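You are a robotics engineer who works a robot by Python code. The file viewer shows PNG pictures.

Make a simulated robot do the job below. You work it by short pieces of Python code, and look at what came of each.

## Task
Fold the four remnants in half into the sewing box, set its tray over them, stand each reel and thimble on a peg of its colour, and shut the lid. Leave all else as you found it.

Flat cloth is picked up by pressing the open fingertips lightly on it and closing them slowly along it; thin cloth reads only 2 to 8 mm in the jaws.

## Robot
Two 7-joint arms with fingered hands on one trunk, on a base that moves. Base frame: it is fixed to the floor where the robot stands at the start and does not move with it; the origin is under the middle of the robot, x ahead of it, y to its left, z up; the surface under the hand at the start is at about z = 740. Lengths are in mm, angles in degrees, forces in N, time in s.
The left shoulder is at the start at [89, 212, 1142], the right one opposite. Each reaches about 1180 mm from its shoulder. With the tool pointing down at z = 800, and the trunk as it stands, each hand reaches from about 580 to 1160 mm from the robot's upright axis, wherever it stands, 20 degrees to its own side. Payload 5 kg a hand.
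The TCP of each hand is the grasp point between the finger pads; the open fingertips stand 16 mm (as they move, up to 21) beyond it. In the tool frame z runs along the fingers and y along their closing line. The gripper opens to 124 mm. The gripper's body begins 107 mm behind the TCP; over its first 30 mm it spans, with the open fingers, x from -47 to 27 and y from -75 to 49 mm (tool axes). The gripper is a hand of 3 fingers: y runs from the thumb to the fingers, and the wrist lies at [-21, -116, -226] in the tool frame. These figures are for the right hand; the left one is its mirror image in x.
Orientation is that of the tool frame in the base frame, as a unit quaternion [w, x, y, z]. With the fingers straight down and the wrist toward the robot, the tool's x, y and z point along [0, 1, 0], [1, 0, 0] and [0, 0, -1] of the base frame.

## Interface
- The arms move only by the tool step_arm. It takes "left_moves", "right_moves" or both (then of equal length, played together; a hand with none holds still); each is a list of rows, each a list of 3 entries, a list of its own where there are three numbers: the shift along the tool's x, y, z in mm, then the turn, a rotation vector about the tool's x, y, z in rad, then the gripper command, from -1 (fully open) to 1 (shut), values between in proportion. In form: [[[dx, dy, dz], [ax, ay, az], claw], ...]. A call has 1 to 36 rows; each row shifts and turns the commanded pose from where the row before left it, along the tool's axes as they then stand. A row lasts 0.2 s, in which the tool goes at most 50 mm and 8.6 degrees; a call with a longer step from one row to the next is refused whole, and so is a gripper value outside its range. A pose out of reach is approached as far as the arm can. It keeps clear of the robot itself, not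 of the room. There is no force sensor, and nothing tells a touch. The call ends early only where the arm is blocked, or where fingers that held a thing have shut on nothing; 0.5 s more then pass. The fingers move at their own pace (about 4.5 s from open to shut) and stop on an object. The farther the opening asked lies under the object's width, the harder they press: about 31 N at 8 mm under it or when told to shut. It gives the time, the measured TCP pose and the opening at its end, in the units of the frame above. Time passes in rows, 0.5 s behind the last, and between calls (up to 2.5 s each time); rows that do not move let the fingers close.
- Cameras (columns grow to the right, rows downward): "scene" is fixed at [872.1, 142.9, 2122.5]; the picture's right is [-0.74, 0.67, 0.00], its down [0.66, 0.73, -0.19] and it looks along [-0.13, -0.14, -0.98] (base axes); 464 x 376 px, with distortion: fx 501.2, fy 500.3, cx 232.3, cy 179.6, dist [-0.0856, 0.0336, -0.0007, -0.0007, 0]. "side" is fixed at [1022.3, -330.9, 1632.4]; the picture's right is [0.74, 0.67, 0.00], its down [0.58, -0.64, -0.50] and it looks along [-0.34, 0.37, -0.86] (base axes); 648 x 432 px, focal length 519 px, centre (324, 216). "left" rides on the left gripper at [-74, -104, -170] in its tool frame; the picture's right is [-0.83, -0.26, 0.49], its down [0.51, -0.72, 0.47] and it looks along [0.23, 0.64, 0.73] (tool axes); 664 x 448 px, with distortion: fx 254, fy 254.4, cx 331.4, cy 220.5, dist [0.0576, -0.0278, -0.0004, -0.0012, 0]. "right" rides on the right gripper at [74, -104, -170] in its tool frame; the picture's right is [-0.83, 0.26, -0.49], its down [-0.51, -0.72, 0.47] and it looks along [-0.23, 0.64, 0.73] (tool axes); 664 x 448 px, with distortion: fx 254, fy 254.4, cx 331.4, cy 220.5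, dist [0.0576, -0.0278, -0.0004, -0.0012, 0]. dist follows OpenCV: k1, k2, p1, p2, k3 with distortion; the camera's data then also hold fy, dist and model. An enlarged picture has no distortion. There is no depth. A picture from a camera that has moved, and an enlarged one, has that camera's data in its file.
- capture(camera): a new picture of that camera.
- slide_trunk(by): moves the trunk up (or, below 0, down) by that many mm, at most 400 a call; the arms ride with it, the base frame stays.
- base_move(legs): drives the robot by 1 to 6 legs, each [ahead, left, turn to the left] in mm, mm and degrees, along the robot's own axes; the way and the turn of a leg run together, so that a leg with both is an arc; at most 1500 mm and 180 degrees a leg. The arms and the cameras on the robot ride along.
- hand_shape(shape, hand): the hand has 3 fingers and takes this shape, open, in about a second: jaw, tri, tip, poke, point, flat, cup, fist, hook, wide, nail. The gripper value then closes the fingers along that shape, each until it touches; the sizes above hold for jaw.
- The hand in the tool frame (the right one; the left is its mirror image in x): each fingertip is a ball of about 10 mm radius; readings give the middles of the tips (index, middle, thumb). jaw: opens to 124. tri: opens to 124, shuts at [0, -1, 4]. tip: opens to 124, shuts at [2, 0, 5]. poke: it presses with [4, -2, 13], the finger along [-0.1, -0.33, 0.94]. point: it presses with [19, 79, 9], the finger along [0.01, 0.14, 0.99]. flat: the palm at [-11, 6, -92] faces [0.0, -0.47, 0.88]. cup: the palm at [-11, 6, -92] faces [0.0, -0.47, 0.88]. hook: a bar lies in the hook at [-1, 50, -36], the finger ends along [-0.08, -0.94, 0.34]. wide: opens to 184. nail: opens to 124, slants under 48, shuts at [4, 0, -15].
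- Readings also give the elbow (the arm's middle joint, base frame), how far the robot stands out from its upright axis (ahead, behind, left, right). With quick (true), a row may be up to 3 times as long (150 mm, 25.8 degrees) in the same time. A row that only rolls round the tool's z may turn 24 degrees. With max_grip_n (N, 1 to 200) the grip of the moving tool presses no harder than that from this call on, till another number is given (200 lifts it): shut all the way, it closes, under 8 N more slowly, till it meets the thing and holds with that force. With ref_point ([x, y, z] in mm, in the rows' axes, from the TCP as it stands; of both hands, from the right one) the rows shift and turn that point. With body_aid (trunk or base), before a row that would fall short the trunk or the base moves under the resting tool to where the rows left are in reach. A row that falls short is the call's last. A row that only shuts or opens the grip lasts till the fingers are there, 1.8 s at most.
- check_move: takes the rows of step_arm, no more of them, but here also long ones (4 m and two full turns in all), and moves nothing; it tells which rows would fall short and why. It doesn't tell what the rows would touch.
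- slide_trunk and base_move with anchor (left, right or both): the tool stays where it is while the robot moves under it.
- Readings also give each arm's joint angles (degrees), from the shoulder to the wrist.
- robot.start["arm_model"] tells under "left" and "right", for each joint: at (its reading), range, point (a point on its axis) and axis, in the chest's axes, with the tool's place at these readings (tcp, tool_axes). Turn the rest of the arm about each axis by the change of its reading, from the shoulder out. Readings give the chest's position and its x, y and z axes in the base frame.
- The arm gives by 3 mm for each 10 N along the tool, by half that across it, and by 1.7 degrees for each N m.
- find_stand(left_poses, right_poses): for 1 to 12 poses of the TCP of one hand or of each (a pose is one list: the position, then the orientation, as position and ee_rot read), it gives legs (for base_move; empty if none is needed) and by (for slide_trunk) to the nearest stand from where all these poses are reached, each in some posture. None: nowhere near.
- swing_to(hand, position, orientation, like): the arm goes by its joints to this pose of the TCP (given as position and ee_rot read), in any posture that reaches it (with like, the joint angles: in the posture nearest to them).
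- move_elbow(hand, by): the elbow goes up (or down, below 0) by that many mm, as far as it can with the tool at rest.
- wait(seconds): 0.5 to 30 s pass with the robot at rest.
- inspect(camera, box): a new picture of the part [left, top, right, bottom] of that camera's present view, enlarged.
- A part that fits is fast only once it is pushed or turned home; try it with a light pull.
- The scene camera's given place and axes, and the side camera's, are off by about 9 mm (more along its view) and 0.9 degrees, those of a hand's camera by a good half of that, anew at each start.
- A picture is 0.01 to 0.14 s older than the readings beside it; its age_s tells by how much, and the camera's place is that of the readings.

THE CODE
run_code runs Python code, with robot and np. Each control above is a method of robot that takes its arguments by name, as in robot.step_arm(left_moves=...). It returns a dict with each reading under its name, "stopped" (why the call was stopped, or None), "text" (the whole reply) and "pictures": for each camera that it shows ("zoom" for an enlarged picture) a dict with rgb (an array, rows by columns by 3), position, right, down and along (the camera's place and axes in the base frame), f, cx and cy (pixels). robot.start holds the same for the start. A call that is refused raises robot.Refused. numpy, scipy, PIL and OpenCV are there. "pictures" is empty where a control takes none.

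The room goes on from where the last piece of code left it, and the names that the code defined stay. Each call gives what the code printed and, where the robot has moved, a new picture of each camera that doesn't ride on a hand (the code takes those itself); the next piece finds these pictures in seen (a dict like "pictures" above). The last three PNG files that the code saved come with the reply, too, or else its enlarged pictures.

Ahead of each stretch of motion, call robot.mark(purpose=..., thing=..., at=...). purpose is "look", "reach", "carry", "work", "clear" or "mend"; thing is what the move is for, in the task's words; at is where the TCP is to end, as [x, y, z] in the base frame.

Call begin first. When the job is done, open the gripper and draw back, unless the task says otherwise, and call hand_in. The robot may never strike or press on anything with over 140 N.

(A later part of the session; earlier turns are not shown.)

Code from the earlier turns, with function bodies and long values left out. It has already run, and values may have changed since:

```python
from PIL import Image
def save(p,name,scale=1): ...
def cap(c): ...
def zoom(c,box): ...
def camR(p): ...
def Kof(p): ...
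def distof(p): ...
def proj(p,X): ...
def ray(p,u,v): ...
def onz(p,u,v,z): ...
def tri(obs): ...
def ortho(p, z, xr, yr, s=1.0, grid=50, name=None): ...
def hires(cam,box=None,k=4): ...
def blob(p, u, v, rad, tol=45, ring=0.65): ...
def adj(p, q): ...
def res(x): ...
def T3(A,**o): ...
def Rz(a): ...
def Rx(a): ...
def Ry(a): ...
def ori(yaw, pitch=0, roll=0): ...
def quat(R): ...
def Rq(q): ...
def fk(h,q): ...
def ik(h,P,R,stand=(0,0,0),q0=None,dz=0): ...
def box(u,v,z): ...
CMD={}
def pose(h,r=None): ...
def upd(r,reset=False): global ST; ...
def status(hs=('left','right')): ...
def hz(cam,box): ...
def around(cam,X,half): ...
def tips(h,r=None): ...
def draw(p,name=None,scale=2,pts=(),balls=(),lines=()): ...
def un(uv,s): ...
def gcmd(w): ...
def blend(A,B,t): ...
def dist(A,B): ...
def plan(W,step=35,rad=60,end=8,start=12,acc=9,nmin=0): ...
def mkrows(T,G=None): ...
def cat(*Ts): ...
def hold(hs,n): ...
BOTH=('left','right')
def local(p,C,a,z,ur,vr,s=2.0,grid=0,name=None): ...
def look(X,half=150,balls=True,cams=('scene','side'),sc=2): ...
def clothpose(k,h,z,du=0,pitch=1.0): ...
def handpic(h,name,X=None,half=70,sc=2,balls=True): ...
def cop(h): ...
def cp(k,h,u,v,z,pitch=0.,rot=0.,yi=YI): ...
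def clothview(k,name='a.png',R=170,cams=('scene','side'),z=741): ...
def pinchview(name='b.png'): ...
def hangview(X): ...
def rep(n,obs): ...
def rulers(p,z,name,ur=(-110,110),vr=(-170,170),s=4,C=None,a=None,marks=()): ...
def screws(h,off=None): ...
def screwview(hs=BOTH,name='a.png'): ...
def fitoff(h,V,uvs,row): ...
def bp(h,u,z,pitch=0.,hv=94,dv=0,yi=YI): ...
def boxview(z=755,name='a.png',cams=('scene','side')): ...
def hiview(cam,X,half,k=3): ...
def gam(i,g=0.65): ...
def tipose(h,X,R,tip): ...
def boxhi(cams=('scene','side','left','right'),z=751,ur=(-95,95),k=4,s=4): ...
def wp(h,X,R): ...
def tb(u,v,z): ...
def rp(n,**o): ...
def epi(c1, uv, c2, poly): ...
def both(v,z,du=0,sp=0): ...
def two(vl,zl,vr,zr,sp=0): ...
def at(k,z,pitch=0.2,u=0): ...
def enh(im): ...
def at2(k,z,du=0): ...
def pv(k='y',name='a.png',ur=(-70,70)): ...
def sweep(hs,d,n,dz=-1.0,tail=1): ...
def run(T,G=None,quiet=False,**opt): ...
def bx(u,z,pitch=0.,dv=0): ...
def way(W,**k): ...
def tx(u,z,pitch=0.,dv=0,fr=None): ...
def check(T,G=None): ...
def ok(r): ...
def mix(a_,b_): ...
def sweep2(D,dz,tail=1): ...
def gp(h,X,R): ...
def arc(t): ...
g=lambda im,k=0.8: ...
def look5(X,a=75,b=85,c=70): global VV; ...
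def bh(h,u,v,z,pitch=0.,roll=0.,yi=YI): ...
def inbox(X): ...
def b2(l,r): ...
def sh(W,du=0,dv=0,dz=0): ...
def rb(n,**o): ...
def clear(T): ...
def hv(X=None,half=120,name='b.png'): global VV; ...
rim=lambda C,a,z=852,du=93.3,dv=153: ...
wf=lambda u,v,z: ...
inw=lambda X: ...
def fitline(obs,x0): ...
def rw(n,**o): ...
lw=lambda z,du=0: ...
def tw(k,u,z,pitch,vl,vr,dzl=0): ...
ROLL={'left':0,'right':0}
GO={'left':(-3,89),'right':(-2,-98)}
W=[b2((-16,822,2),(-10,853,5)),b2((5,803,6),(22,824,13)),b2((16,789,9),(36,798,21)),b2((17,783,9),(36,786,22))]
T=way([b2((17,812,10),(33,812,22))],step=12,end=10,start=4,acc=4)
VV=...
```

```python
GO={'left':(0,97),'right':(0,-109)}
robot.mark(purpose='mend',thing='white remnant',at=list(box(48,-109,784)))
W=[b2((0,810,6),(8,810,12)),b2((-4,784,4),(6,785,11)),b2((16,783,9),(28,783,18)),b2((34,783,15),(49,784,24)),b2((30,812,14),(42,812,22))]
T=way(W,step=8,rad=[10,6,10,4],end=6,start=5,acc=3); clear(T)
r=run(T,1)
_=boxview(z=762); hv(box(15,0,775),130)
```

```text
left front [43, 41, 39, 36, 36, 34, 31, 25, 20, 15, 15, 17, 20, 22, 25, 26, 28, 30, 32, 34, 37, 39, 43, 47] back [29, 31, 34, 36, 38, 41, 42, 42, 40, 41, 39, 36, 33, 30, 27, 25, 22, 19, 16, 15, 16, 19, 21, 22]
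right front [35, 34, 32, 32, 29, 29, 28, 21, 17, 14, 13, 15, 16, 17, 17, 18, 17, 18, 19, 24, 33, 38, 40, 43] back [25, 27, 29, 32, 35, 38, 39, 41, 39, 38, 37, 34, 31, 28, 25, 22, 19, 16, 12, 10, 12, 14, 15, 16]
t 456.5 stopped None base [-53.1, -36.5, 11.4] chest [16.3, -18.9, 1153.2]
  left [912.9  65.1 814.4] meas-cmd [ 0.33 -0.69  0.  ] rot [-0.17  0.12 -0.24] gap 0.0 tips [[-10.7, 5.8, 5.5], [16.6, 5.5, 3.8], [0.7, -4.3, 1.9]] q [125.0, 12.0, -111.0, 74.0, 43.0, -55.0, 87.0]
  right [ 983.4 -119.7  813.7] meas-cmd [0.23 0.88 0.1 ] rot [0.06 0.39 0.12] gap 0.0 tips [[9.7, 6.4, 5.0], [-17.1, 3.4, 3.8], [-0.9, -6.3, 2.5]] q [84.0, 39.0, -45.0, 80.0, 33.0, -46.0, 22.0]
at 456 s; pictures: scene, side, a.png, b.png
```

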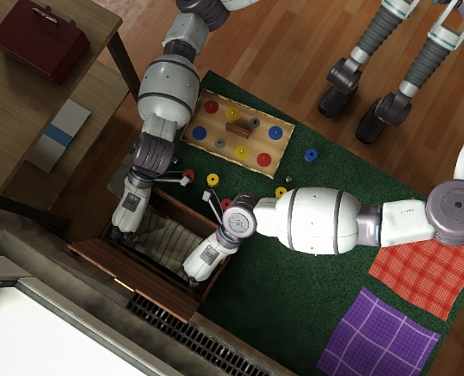

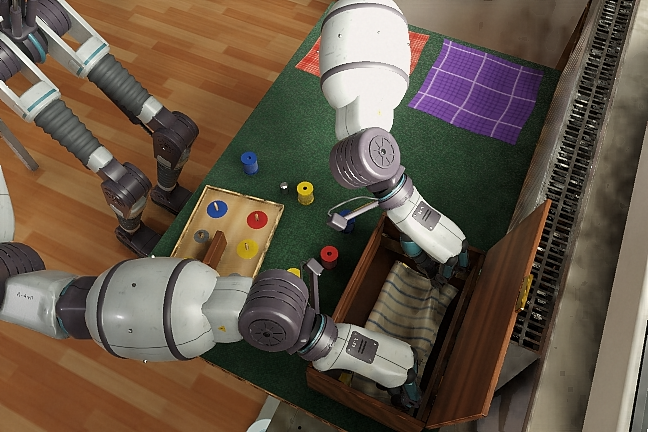

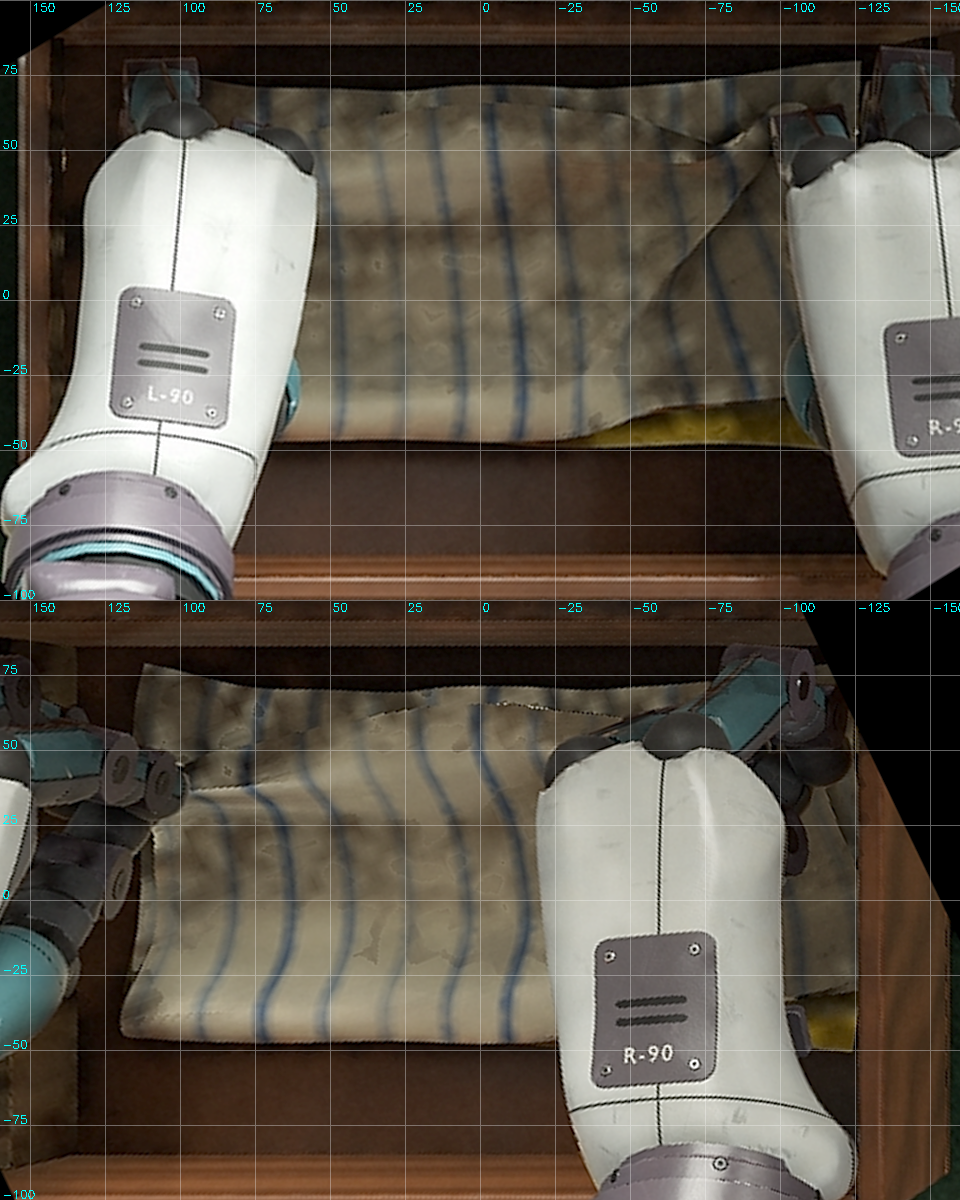

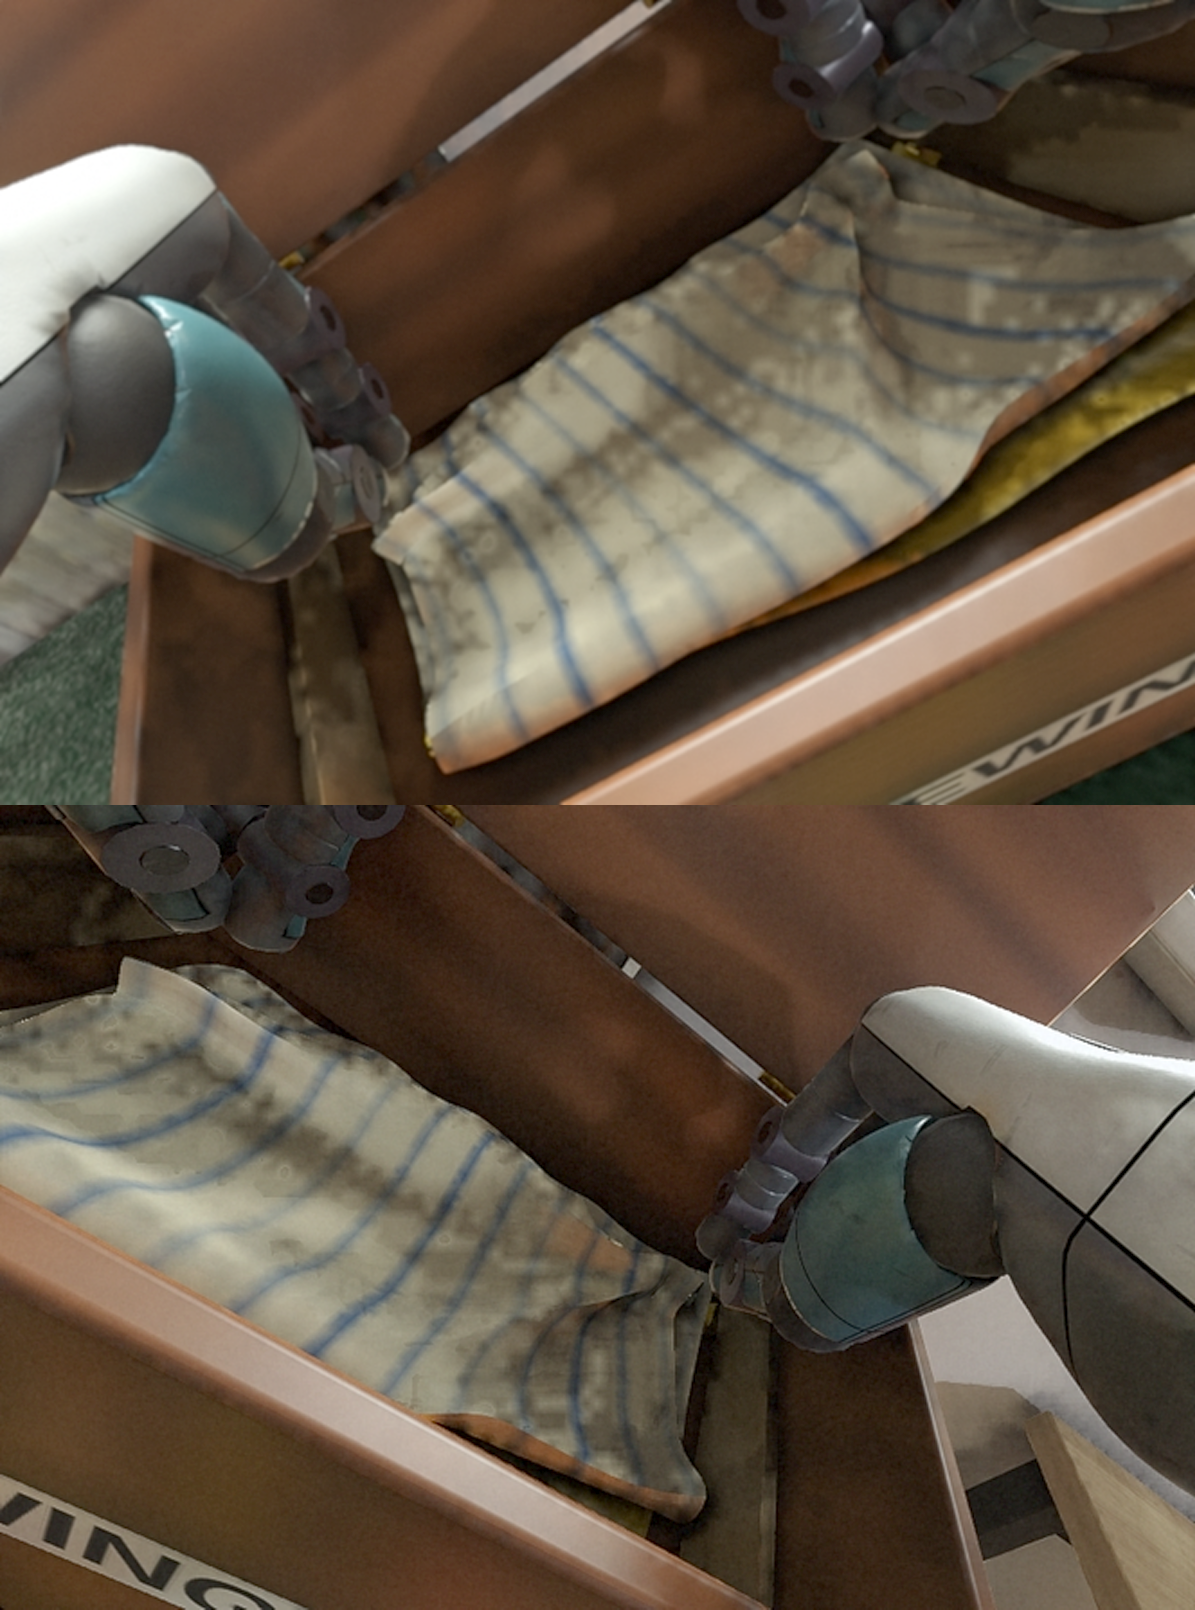

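```python
X=box(40,100,772)
VV={'left':around('left',X,50),'right':around('right',X,50),'side':around('side',X,60),'scene':around('scene',X,70)}
Image.fromarray(np.vstack([gam(draw(VV[h],None,1.8)) for h in BOTH])).save('a.png'); Image.fromarray(gam(draw(VV['side'],None,2))).save('c.png')
```

```text
at 456 s; pictures: a.png, c.png
```

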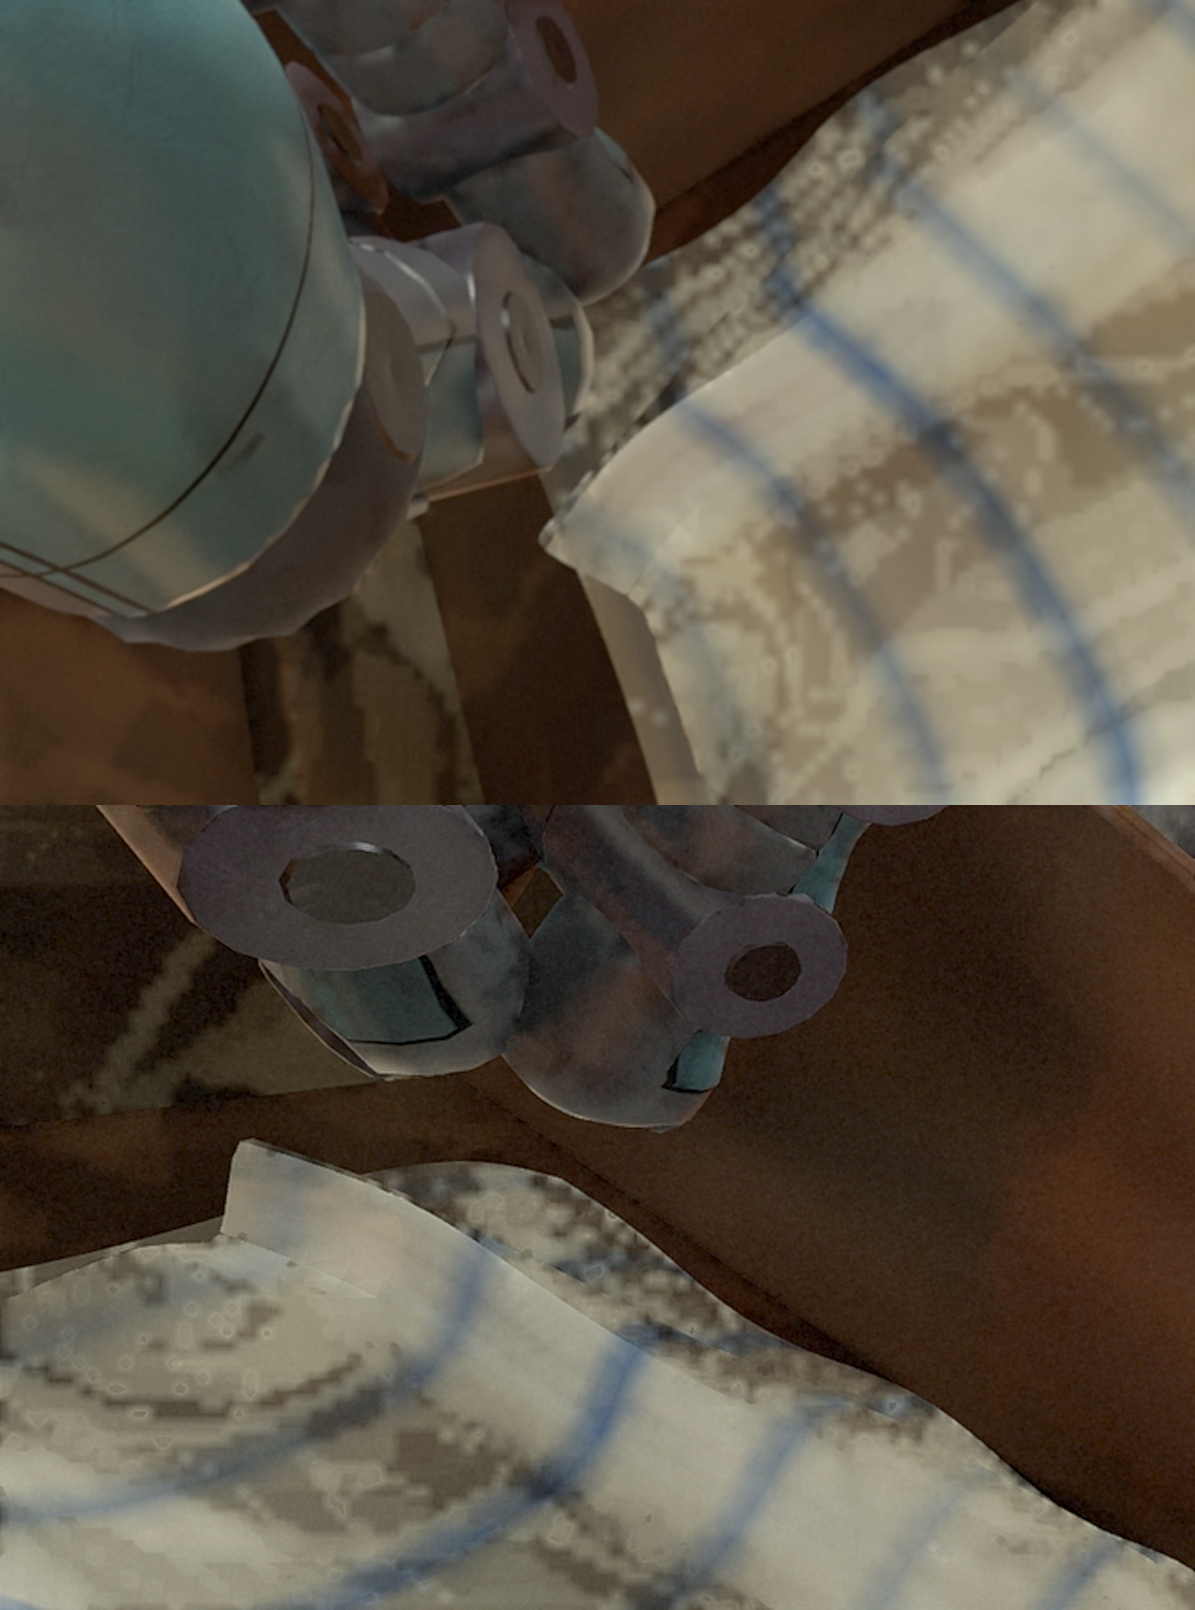

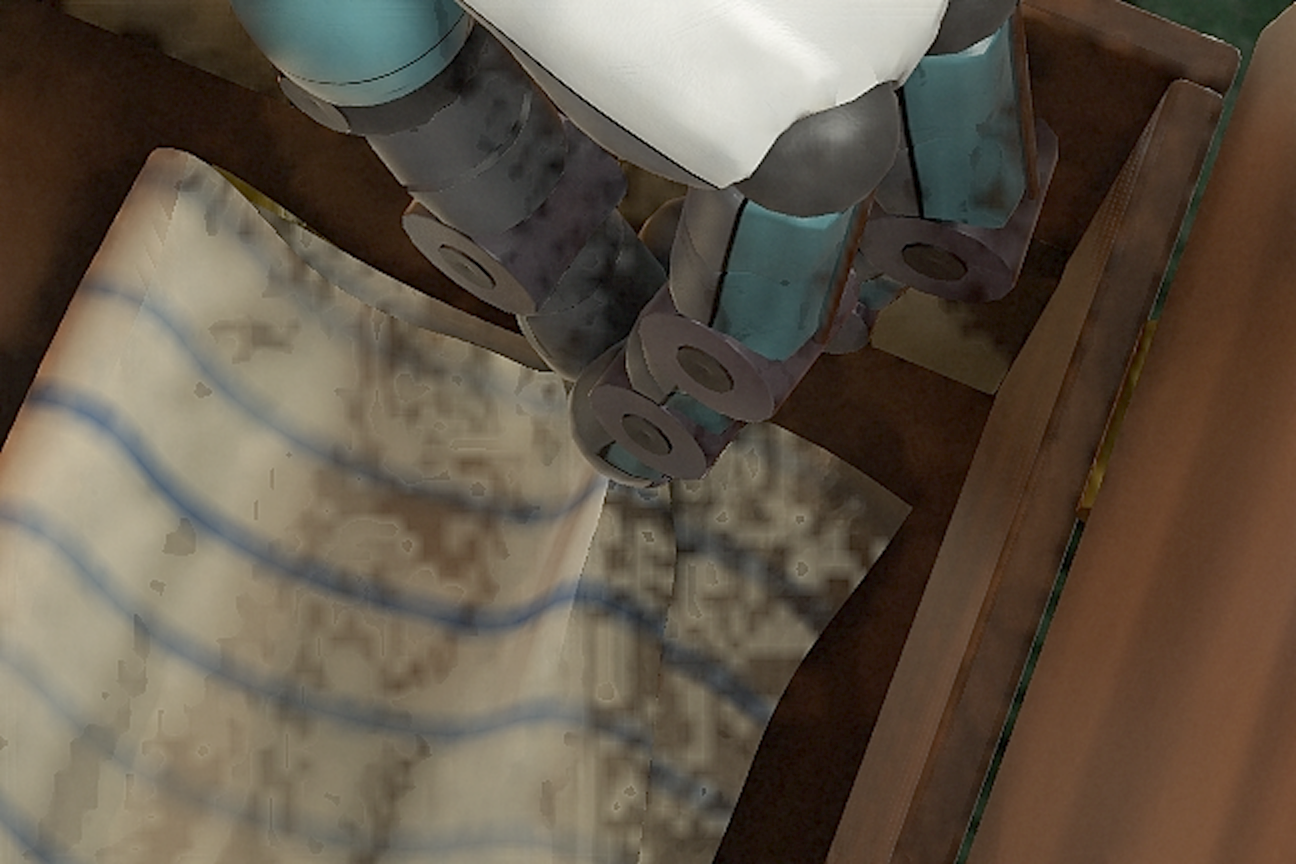

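```python
_=rb('crest end',left=un((543,540),1.8),right=un((243,1141-806),1.8))
_=rb('crest s1',left=un((684,403),1.8),right=un((482,1242-806),1.8),side=un((605,485),2))
_=rb('crest s2',left=un((808,315),1.8),right=un((640,1348-806),1.8),side=un((578,594),2))
_=rb('valley s2',left=un((935,432),1.8),right=un((555,1487-806),1.8),side=un((495,622),2))
for uv in [(668,485),(678,545),(665,630),(648,740),(912,507),(770,718)]: print(uv,[np.round(inbox(onz(VV['side'],*un(uv,2),z)))[:2].tolist() for z in (752,760,768)])
```

```text
crest end [ 27.28 109.86 777.48] [3.04 3.04]
crest s1 [ 35.69  89.12 776.04] [4.04 3.62 0.76]
crest s2 [ 38.12  71.2  774.21] [3.94 3.53 0.62]
valley s2 [ 28.27  68.25 756.74] [4.61 3.31 1.92]
(668, 485) [[45.0, 104.0], [45.0, 100.0], [45.0, 97.0]]
(678, 545) [[50.0, 96.0], [50.0, 92.0], [49.0, 88.0]]
(665, 630) [[53.0, 82.0], [52.0, 78.0], [52.0, 75.0]]
(648, 740) [[56.0, 64.0], [56.0, 61.0], [56.0, 57.0]]
(912, 507) [[80.0, 117.0], [79.0, 113.0], [79.0, 109.0]]
(770, 718) [[71.0, 75.0], [71.0, 72.0], [70.0, 68.0]]
at 456 s; pictures: none, as the robot has not moved
```

```python
GO['left']=(0,96)
L1=lambda u,z,p:{'left':bh('left',u,GO['left'][1],z,p)}
robot.mark(purpose='mend',thing='white remnant',at=list(box(33,96,776)))
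T=way([L1(29,806,17),L1(32,790,20),L1(32.5,776,20)],step=6,rad=[5,5],end=3,start=3,acc=2)
r=run(T,{'left':gcmd(16)})
X=box(40,100,772)
def hv2(X,half=55,name='a.png'):
    global VV
    VV={'left':around('left',X,half),'right':around('right',X,half),'side':around('side',X,60)}
    Image.fromarray(np.vstack([gam(draw(VV[h],None,1.8)) for h in BOTH])).save(name); Image.fromarray(gam(draw(VV['side'],None,2))).save('c.png')
hv2(X)
```

```text
t 459.2 stopped None base [-53.1, -36.5, 11.4] chest [16.3, -19.0, 1154.1]
  left [915.1  65.4 778.5] meas-cmd [-0.15 -0.16  0.1 ] rot [-0.08  0.2  -0.23] gap 15.1 tips [[-8.5, 17.2, 5.2], [14.9, 17.2, 5.1], [-0.2, -18.3, 4.0]] q [122.0, 11.0, -113.0, 75.0, 31.0, -55.0, 96.0]
at 459 s; pictures: scene, side, a.png, c.png
```

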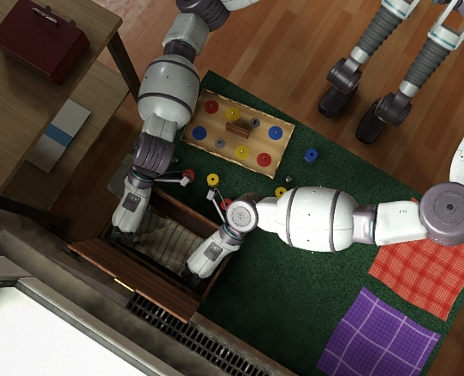

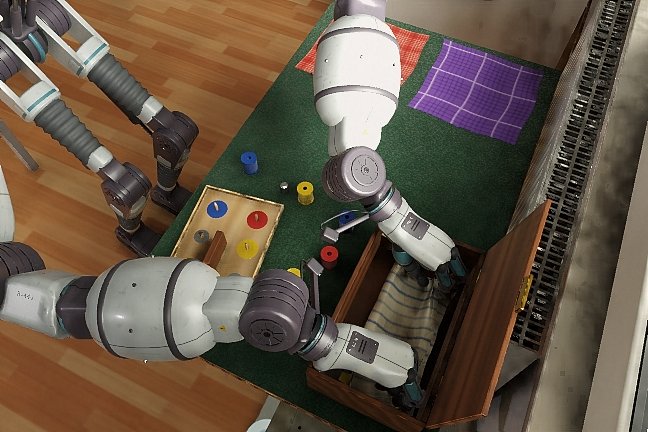

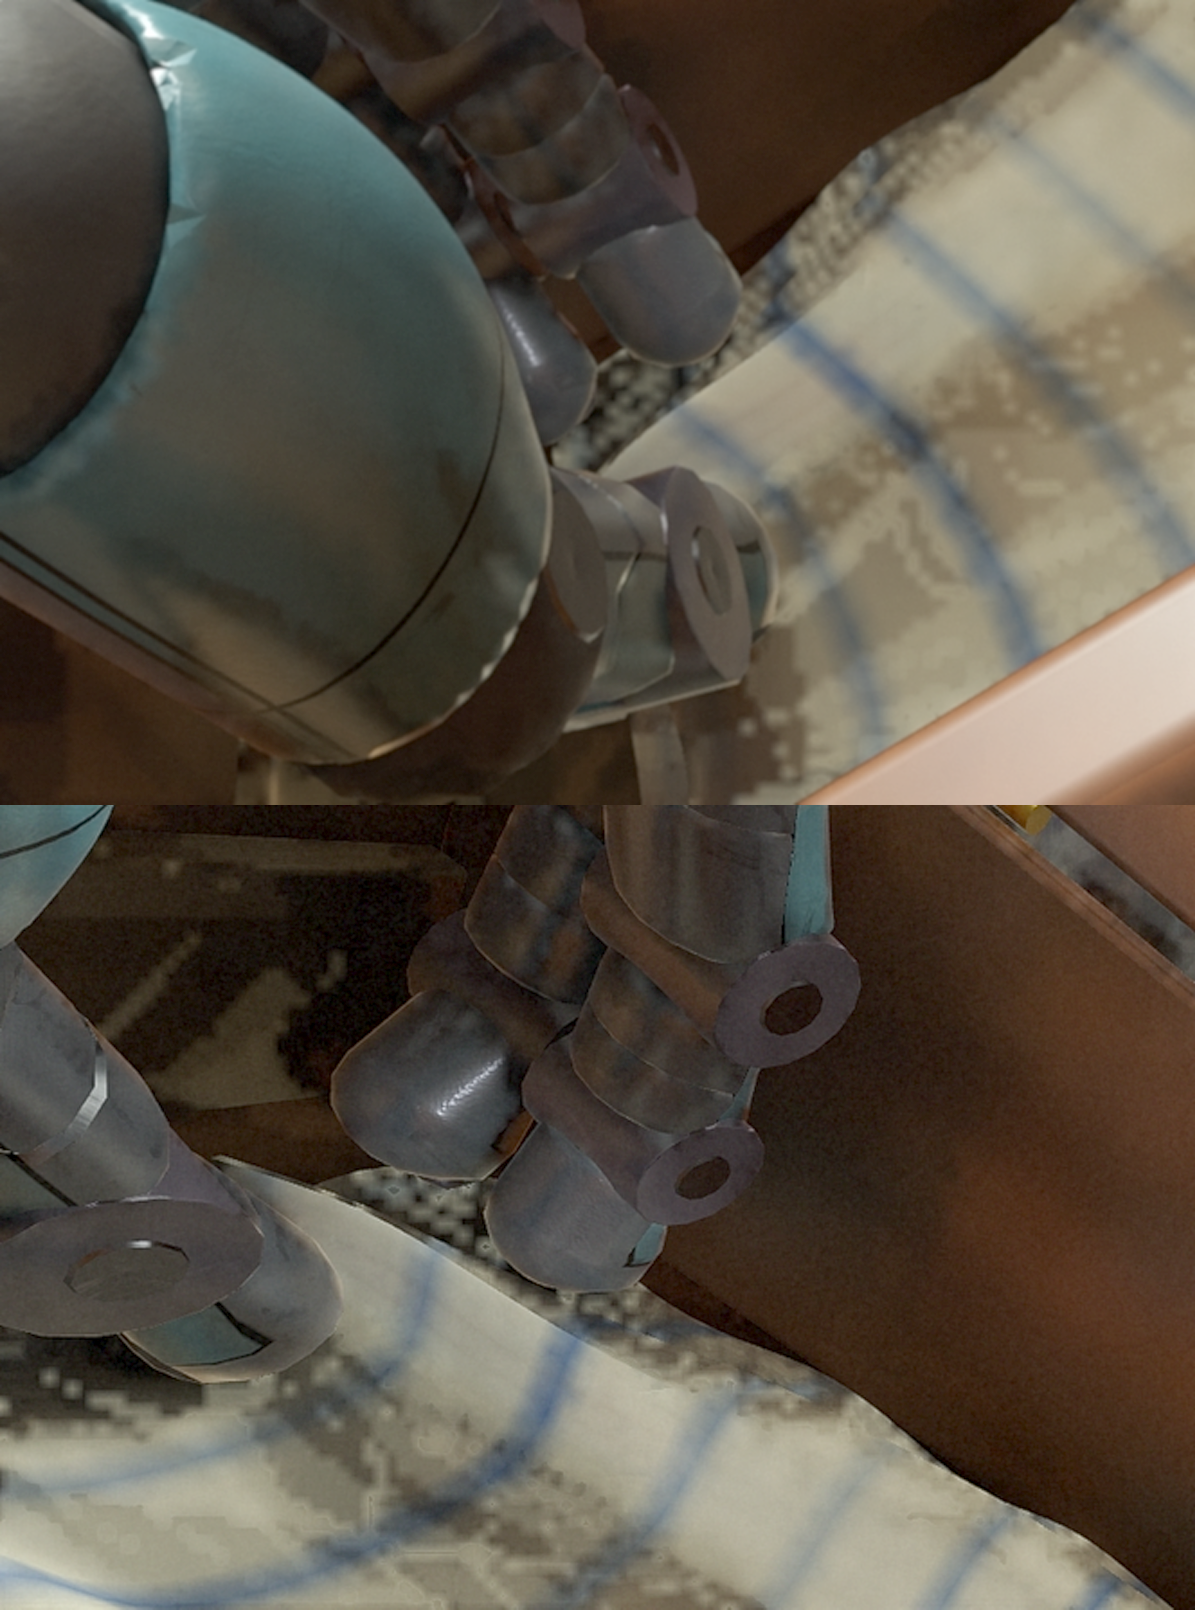

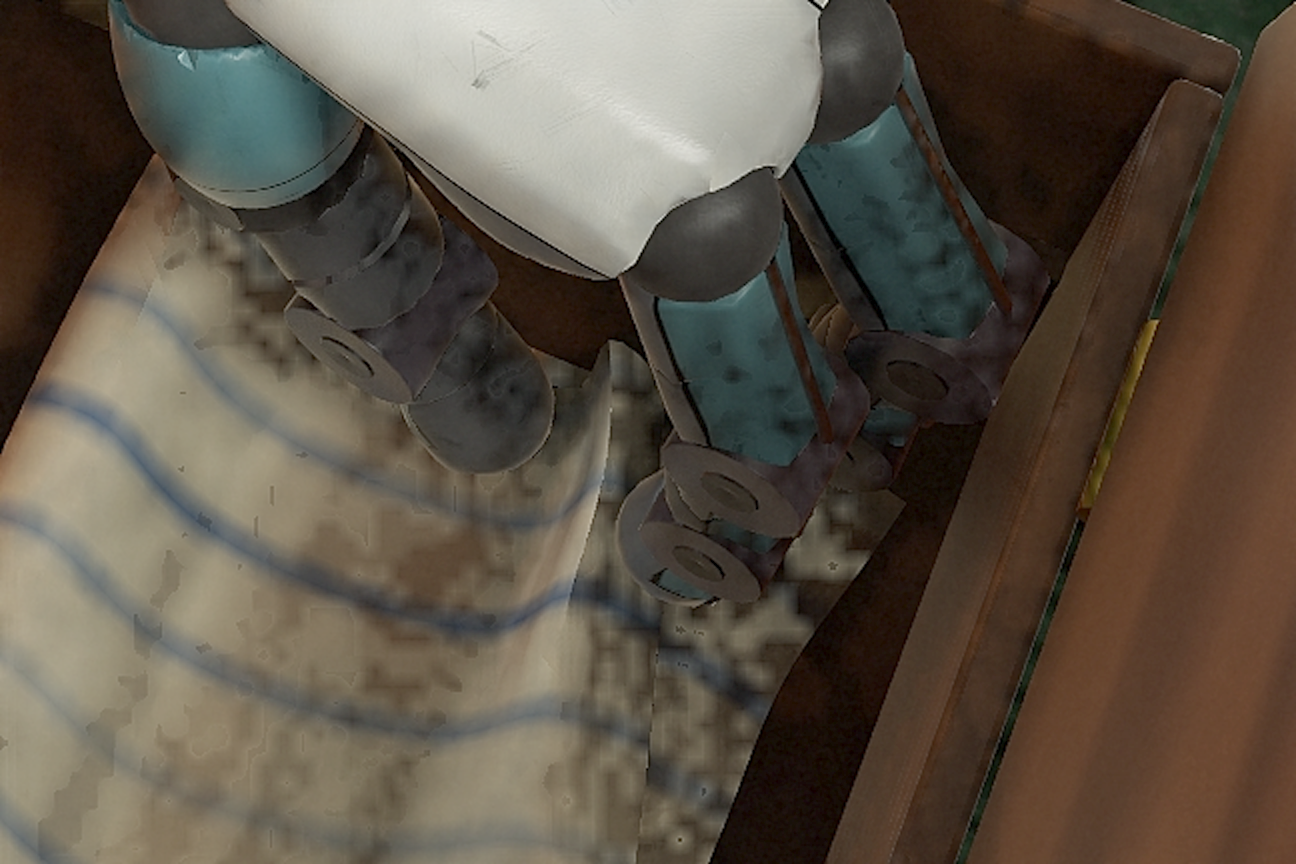

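```python
r=run(hold(['left'],2),1)
T=way([L1(37,786,21),L1(47,790,23)],step=4,rad=[4],end=2,start=2,acc=1.5); clear(T)
r=run(T,1)
hv2(X,60)
```

```text
t 461.1 stopped None base [-53.1, -36.5, 11.4] chest [16.3, -19.0, 1154.1]
  left [915.1  65.3 778.4] meas-cmd [-0.15 -0.26  0.  ] rot [-0.08  0.2  -0.23] gap 0.0 tips [[-8.9, 4.7, 4.4], [15.9, 1.9, 3.9], [2.4, -2.7, 3.2]] q [122.0, 11.0, -113.0, 75.0, 31.0, -55.0, 96.0]
left front [12, 15, 18, 22, 24, 26, 28, 28] back [21, 20, 19, 17, 15, 13, 11, 10]
t 463.2 stopped None base [-53.1, -36.5, 11.4] chest [16.4, -19.0, 1154.1]
  left [929.2  69.4 792.5] meas-cmd [ 0.07 -0.36  0.1 ] rot [-0.46  0.26 -0.17] gap 0.0 tips [[-8.9, 4.7, 4.4], [15.9, 1.9, 3.9], [2.4, -2.7, 3.2]] q [122.0, 12.0, -112.0, 74.0, 27.0, -54.0, 97.0]
at 463 s; pictures: scene, side, a.png, c.png
```

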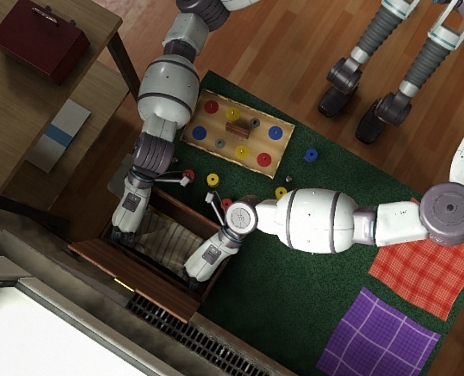

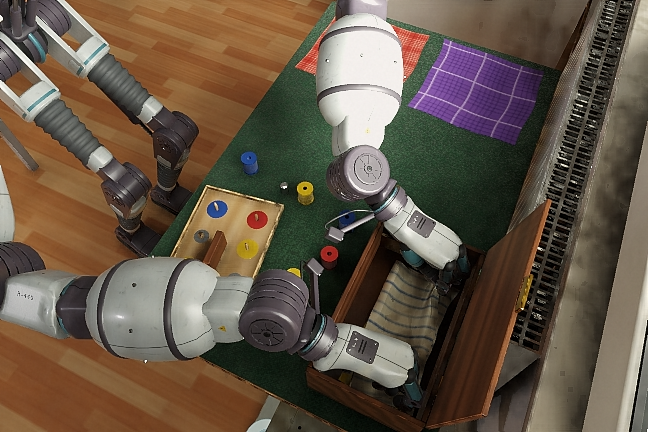

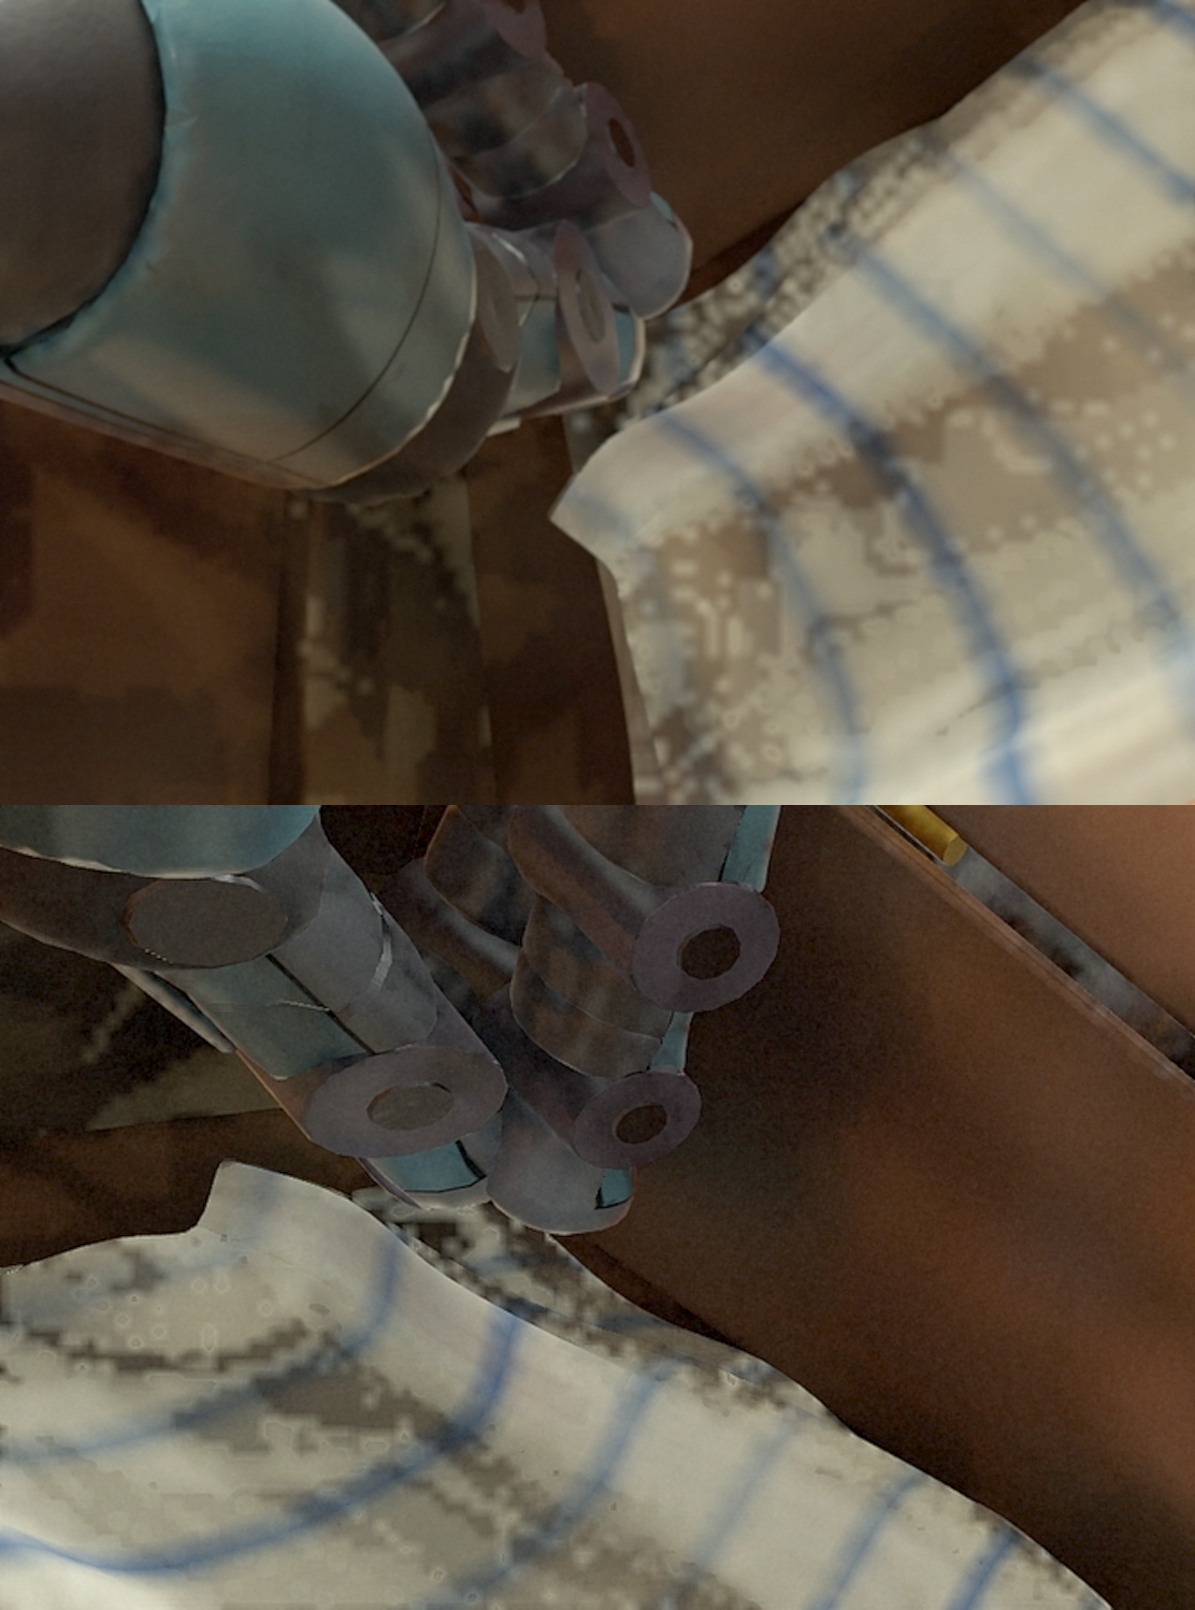

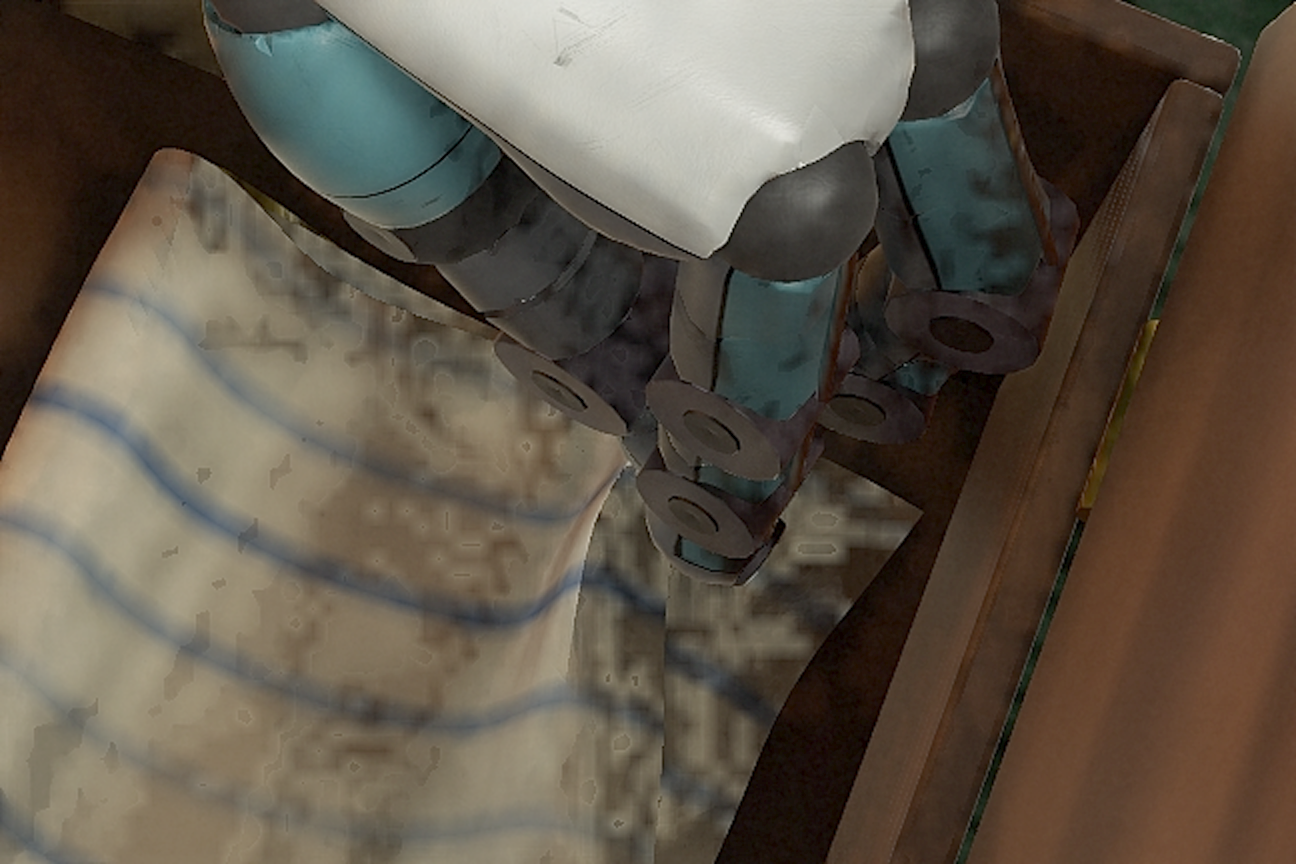

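```python
GO['left']=(0,92)
T=way([L1(36,800,20),L1(35,786,20),L1(35,772,20)],step=6,rad=[5,5],end=3,start=4,acc=2)
r=run(T,{'left':gcmd(16)})
P,R=CMD['left']; y=R[:,1]
r=run({'left':[(P-y*d,R) for d in (2.5,5,7,7,7)]},1)
T=way([L1(31,780,21),L1(46,788,23)],step=4,rad=[4],end=2,start=2,acc=1.5)
r=run(T,1)
hv2(X,60)
```

```text
t 466.1 stopped None base [-53.1, -36.5, 11.4] chest [16.1, -19.0, 1153.5]
  left [918.5  62.  776. ] meas-cmd [-0.31 -0.46  1.6 ] rot [-0.29  0.18  0.06] gap 18.5 tips [[-8.2, 17.9, 4.6], [14.4, 18.8, 5.0], [0.4, -17.8, 3.0]] q [122.0, 11.0, -113.0, 74.0, 31.0, -54.0, 96.0]
t 467.6 stopped None base [-53.1, -36.5, 11.4] chest [16.0, -18.9, 1153.5]
  left [912.2  60.1 774.9] meas-cmd [-0.14 -1.12  2.89] rot [-0.25  0.02 -0.1 ] gap 0.0 tips [[-8.2, 6.9, 6.2], [16.2, 5.1, 6.9], [0.2, -9.5, 5.0]] q [122.0, 11.0, -113.0, 75.0, 30.0, -55.0, 97.0]
t 469.9 stopped None base [-53.1, -36.5, 11.4] chest [16.9, -18.9, 1153.0]
  left [929.2  65.2 789.9] meas-cmd [-0.13 -0.45 -0.5 ] rot [-0.17  0.05 -0.28] gap 0.0 tips [[-9.0, 2.9, 4.7], [10.2, 4.9, 7.0], [-1.3, -8.6, 4.1]] q [122.0, 11.0, -113.0, 74.0, 28.0, -54.0, 98.0]
at 470 s; pictures: scene, side, a.png, c.png
```

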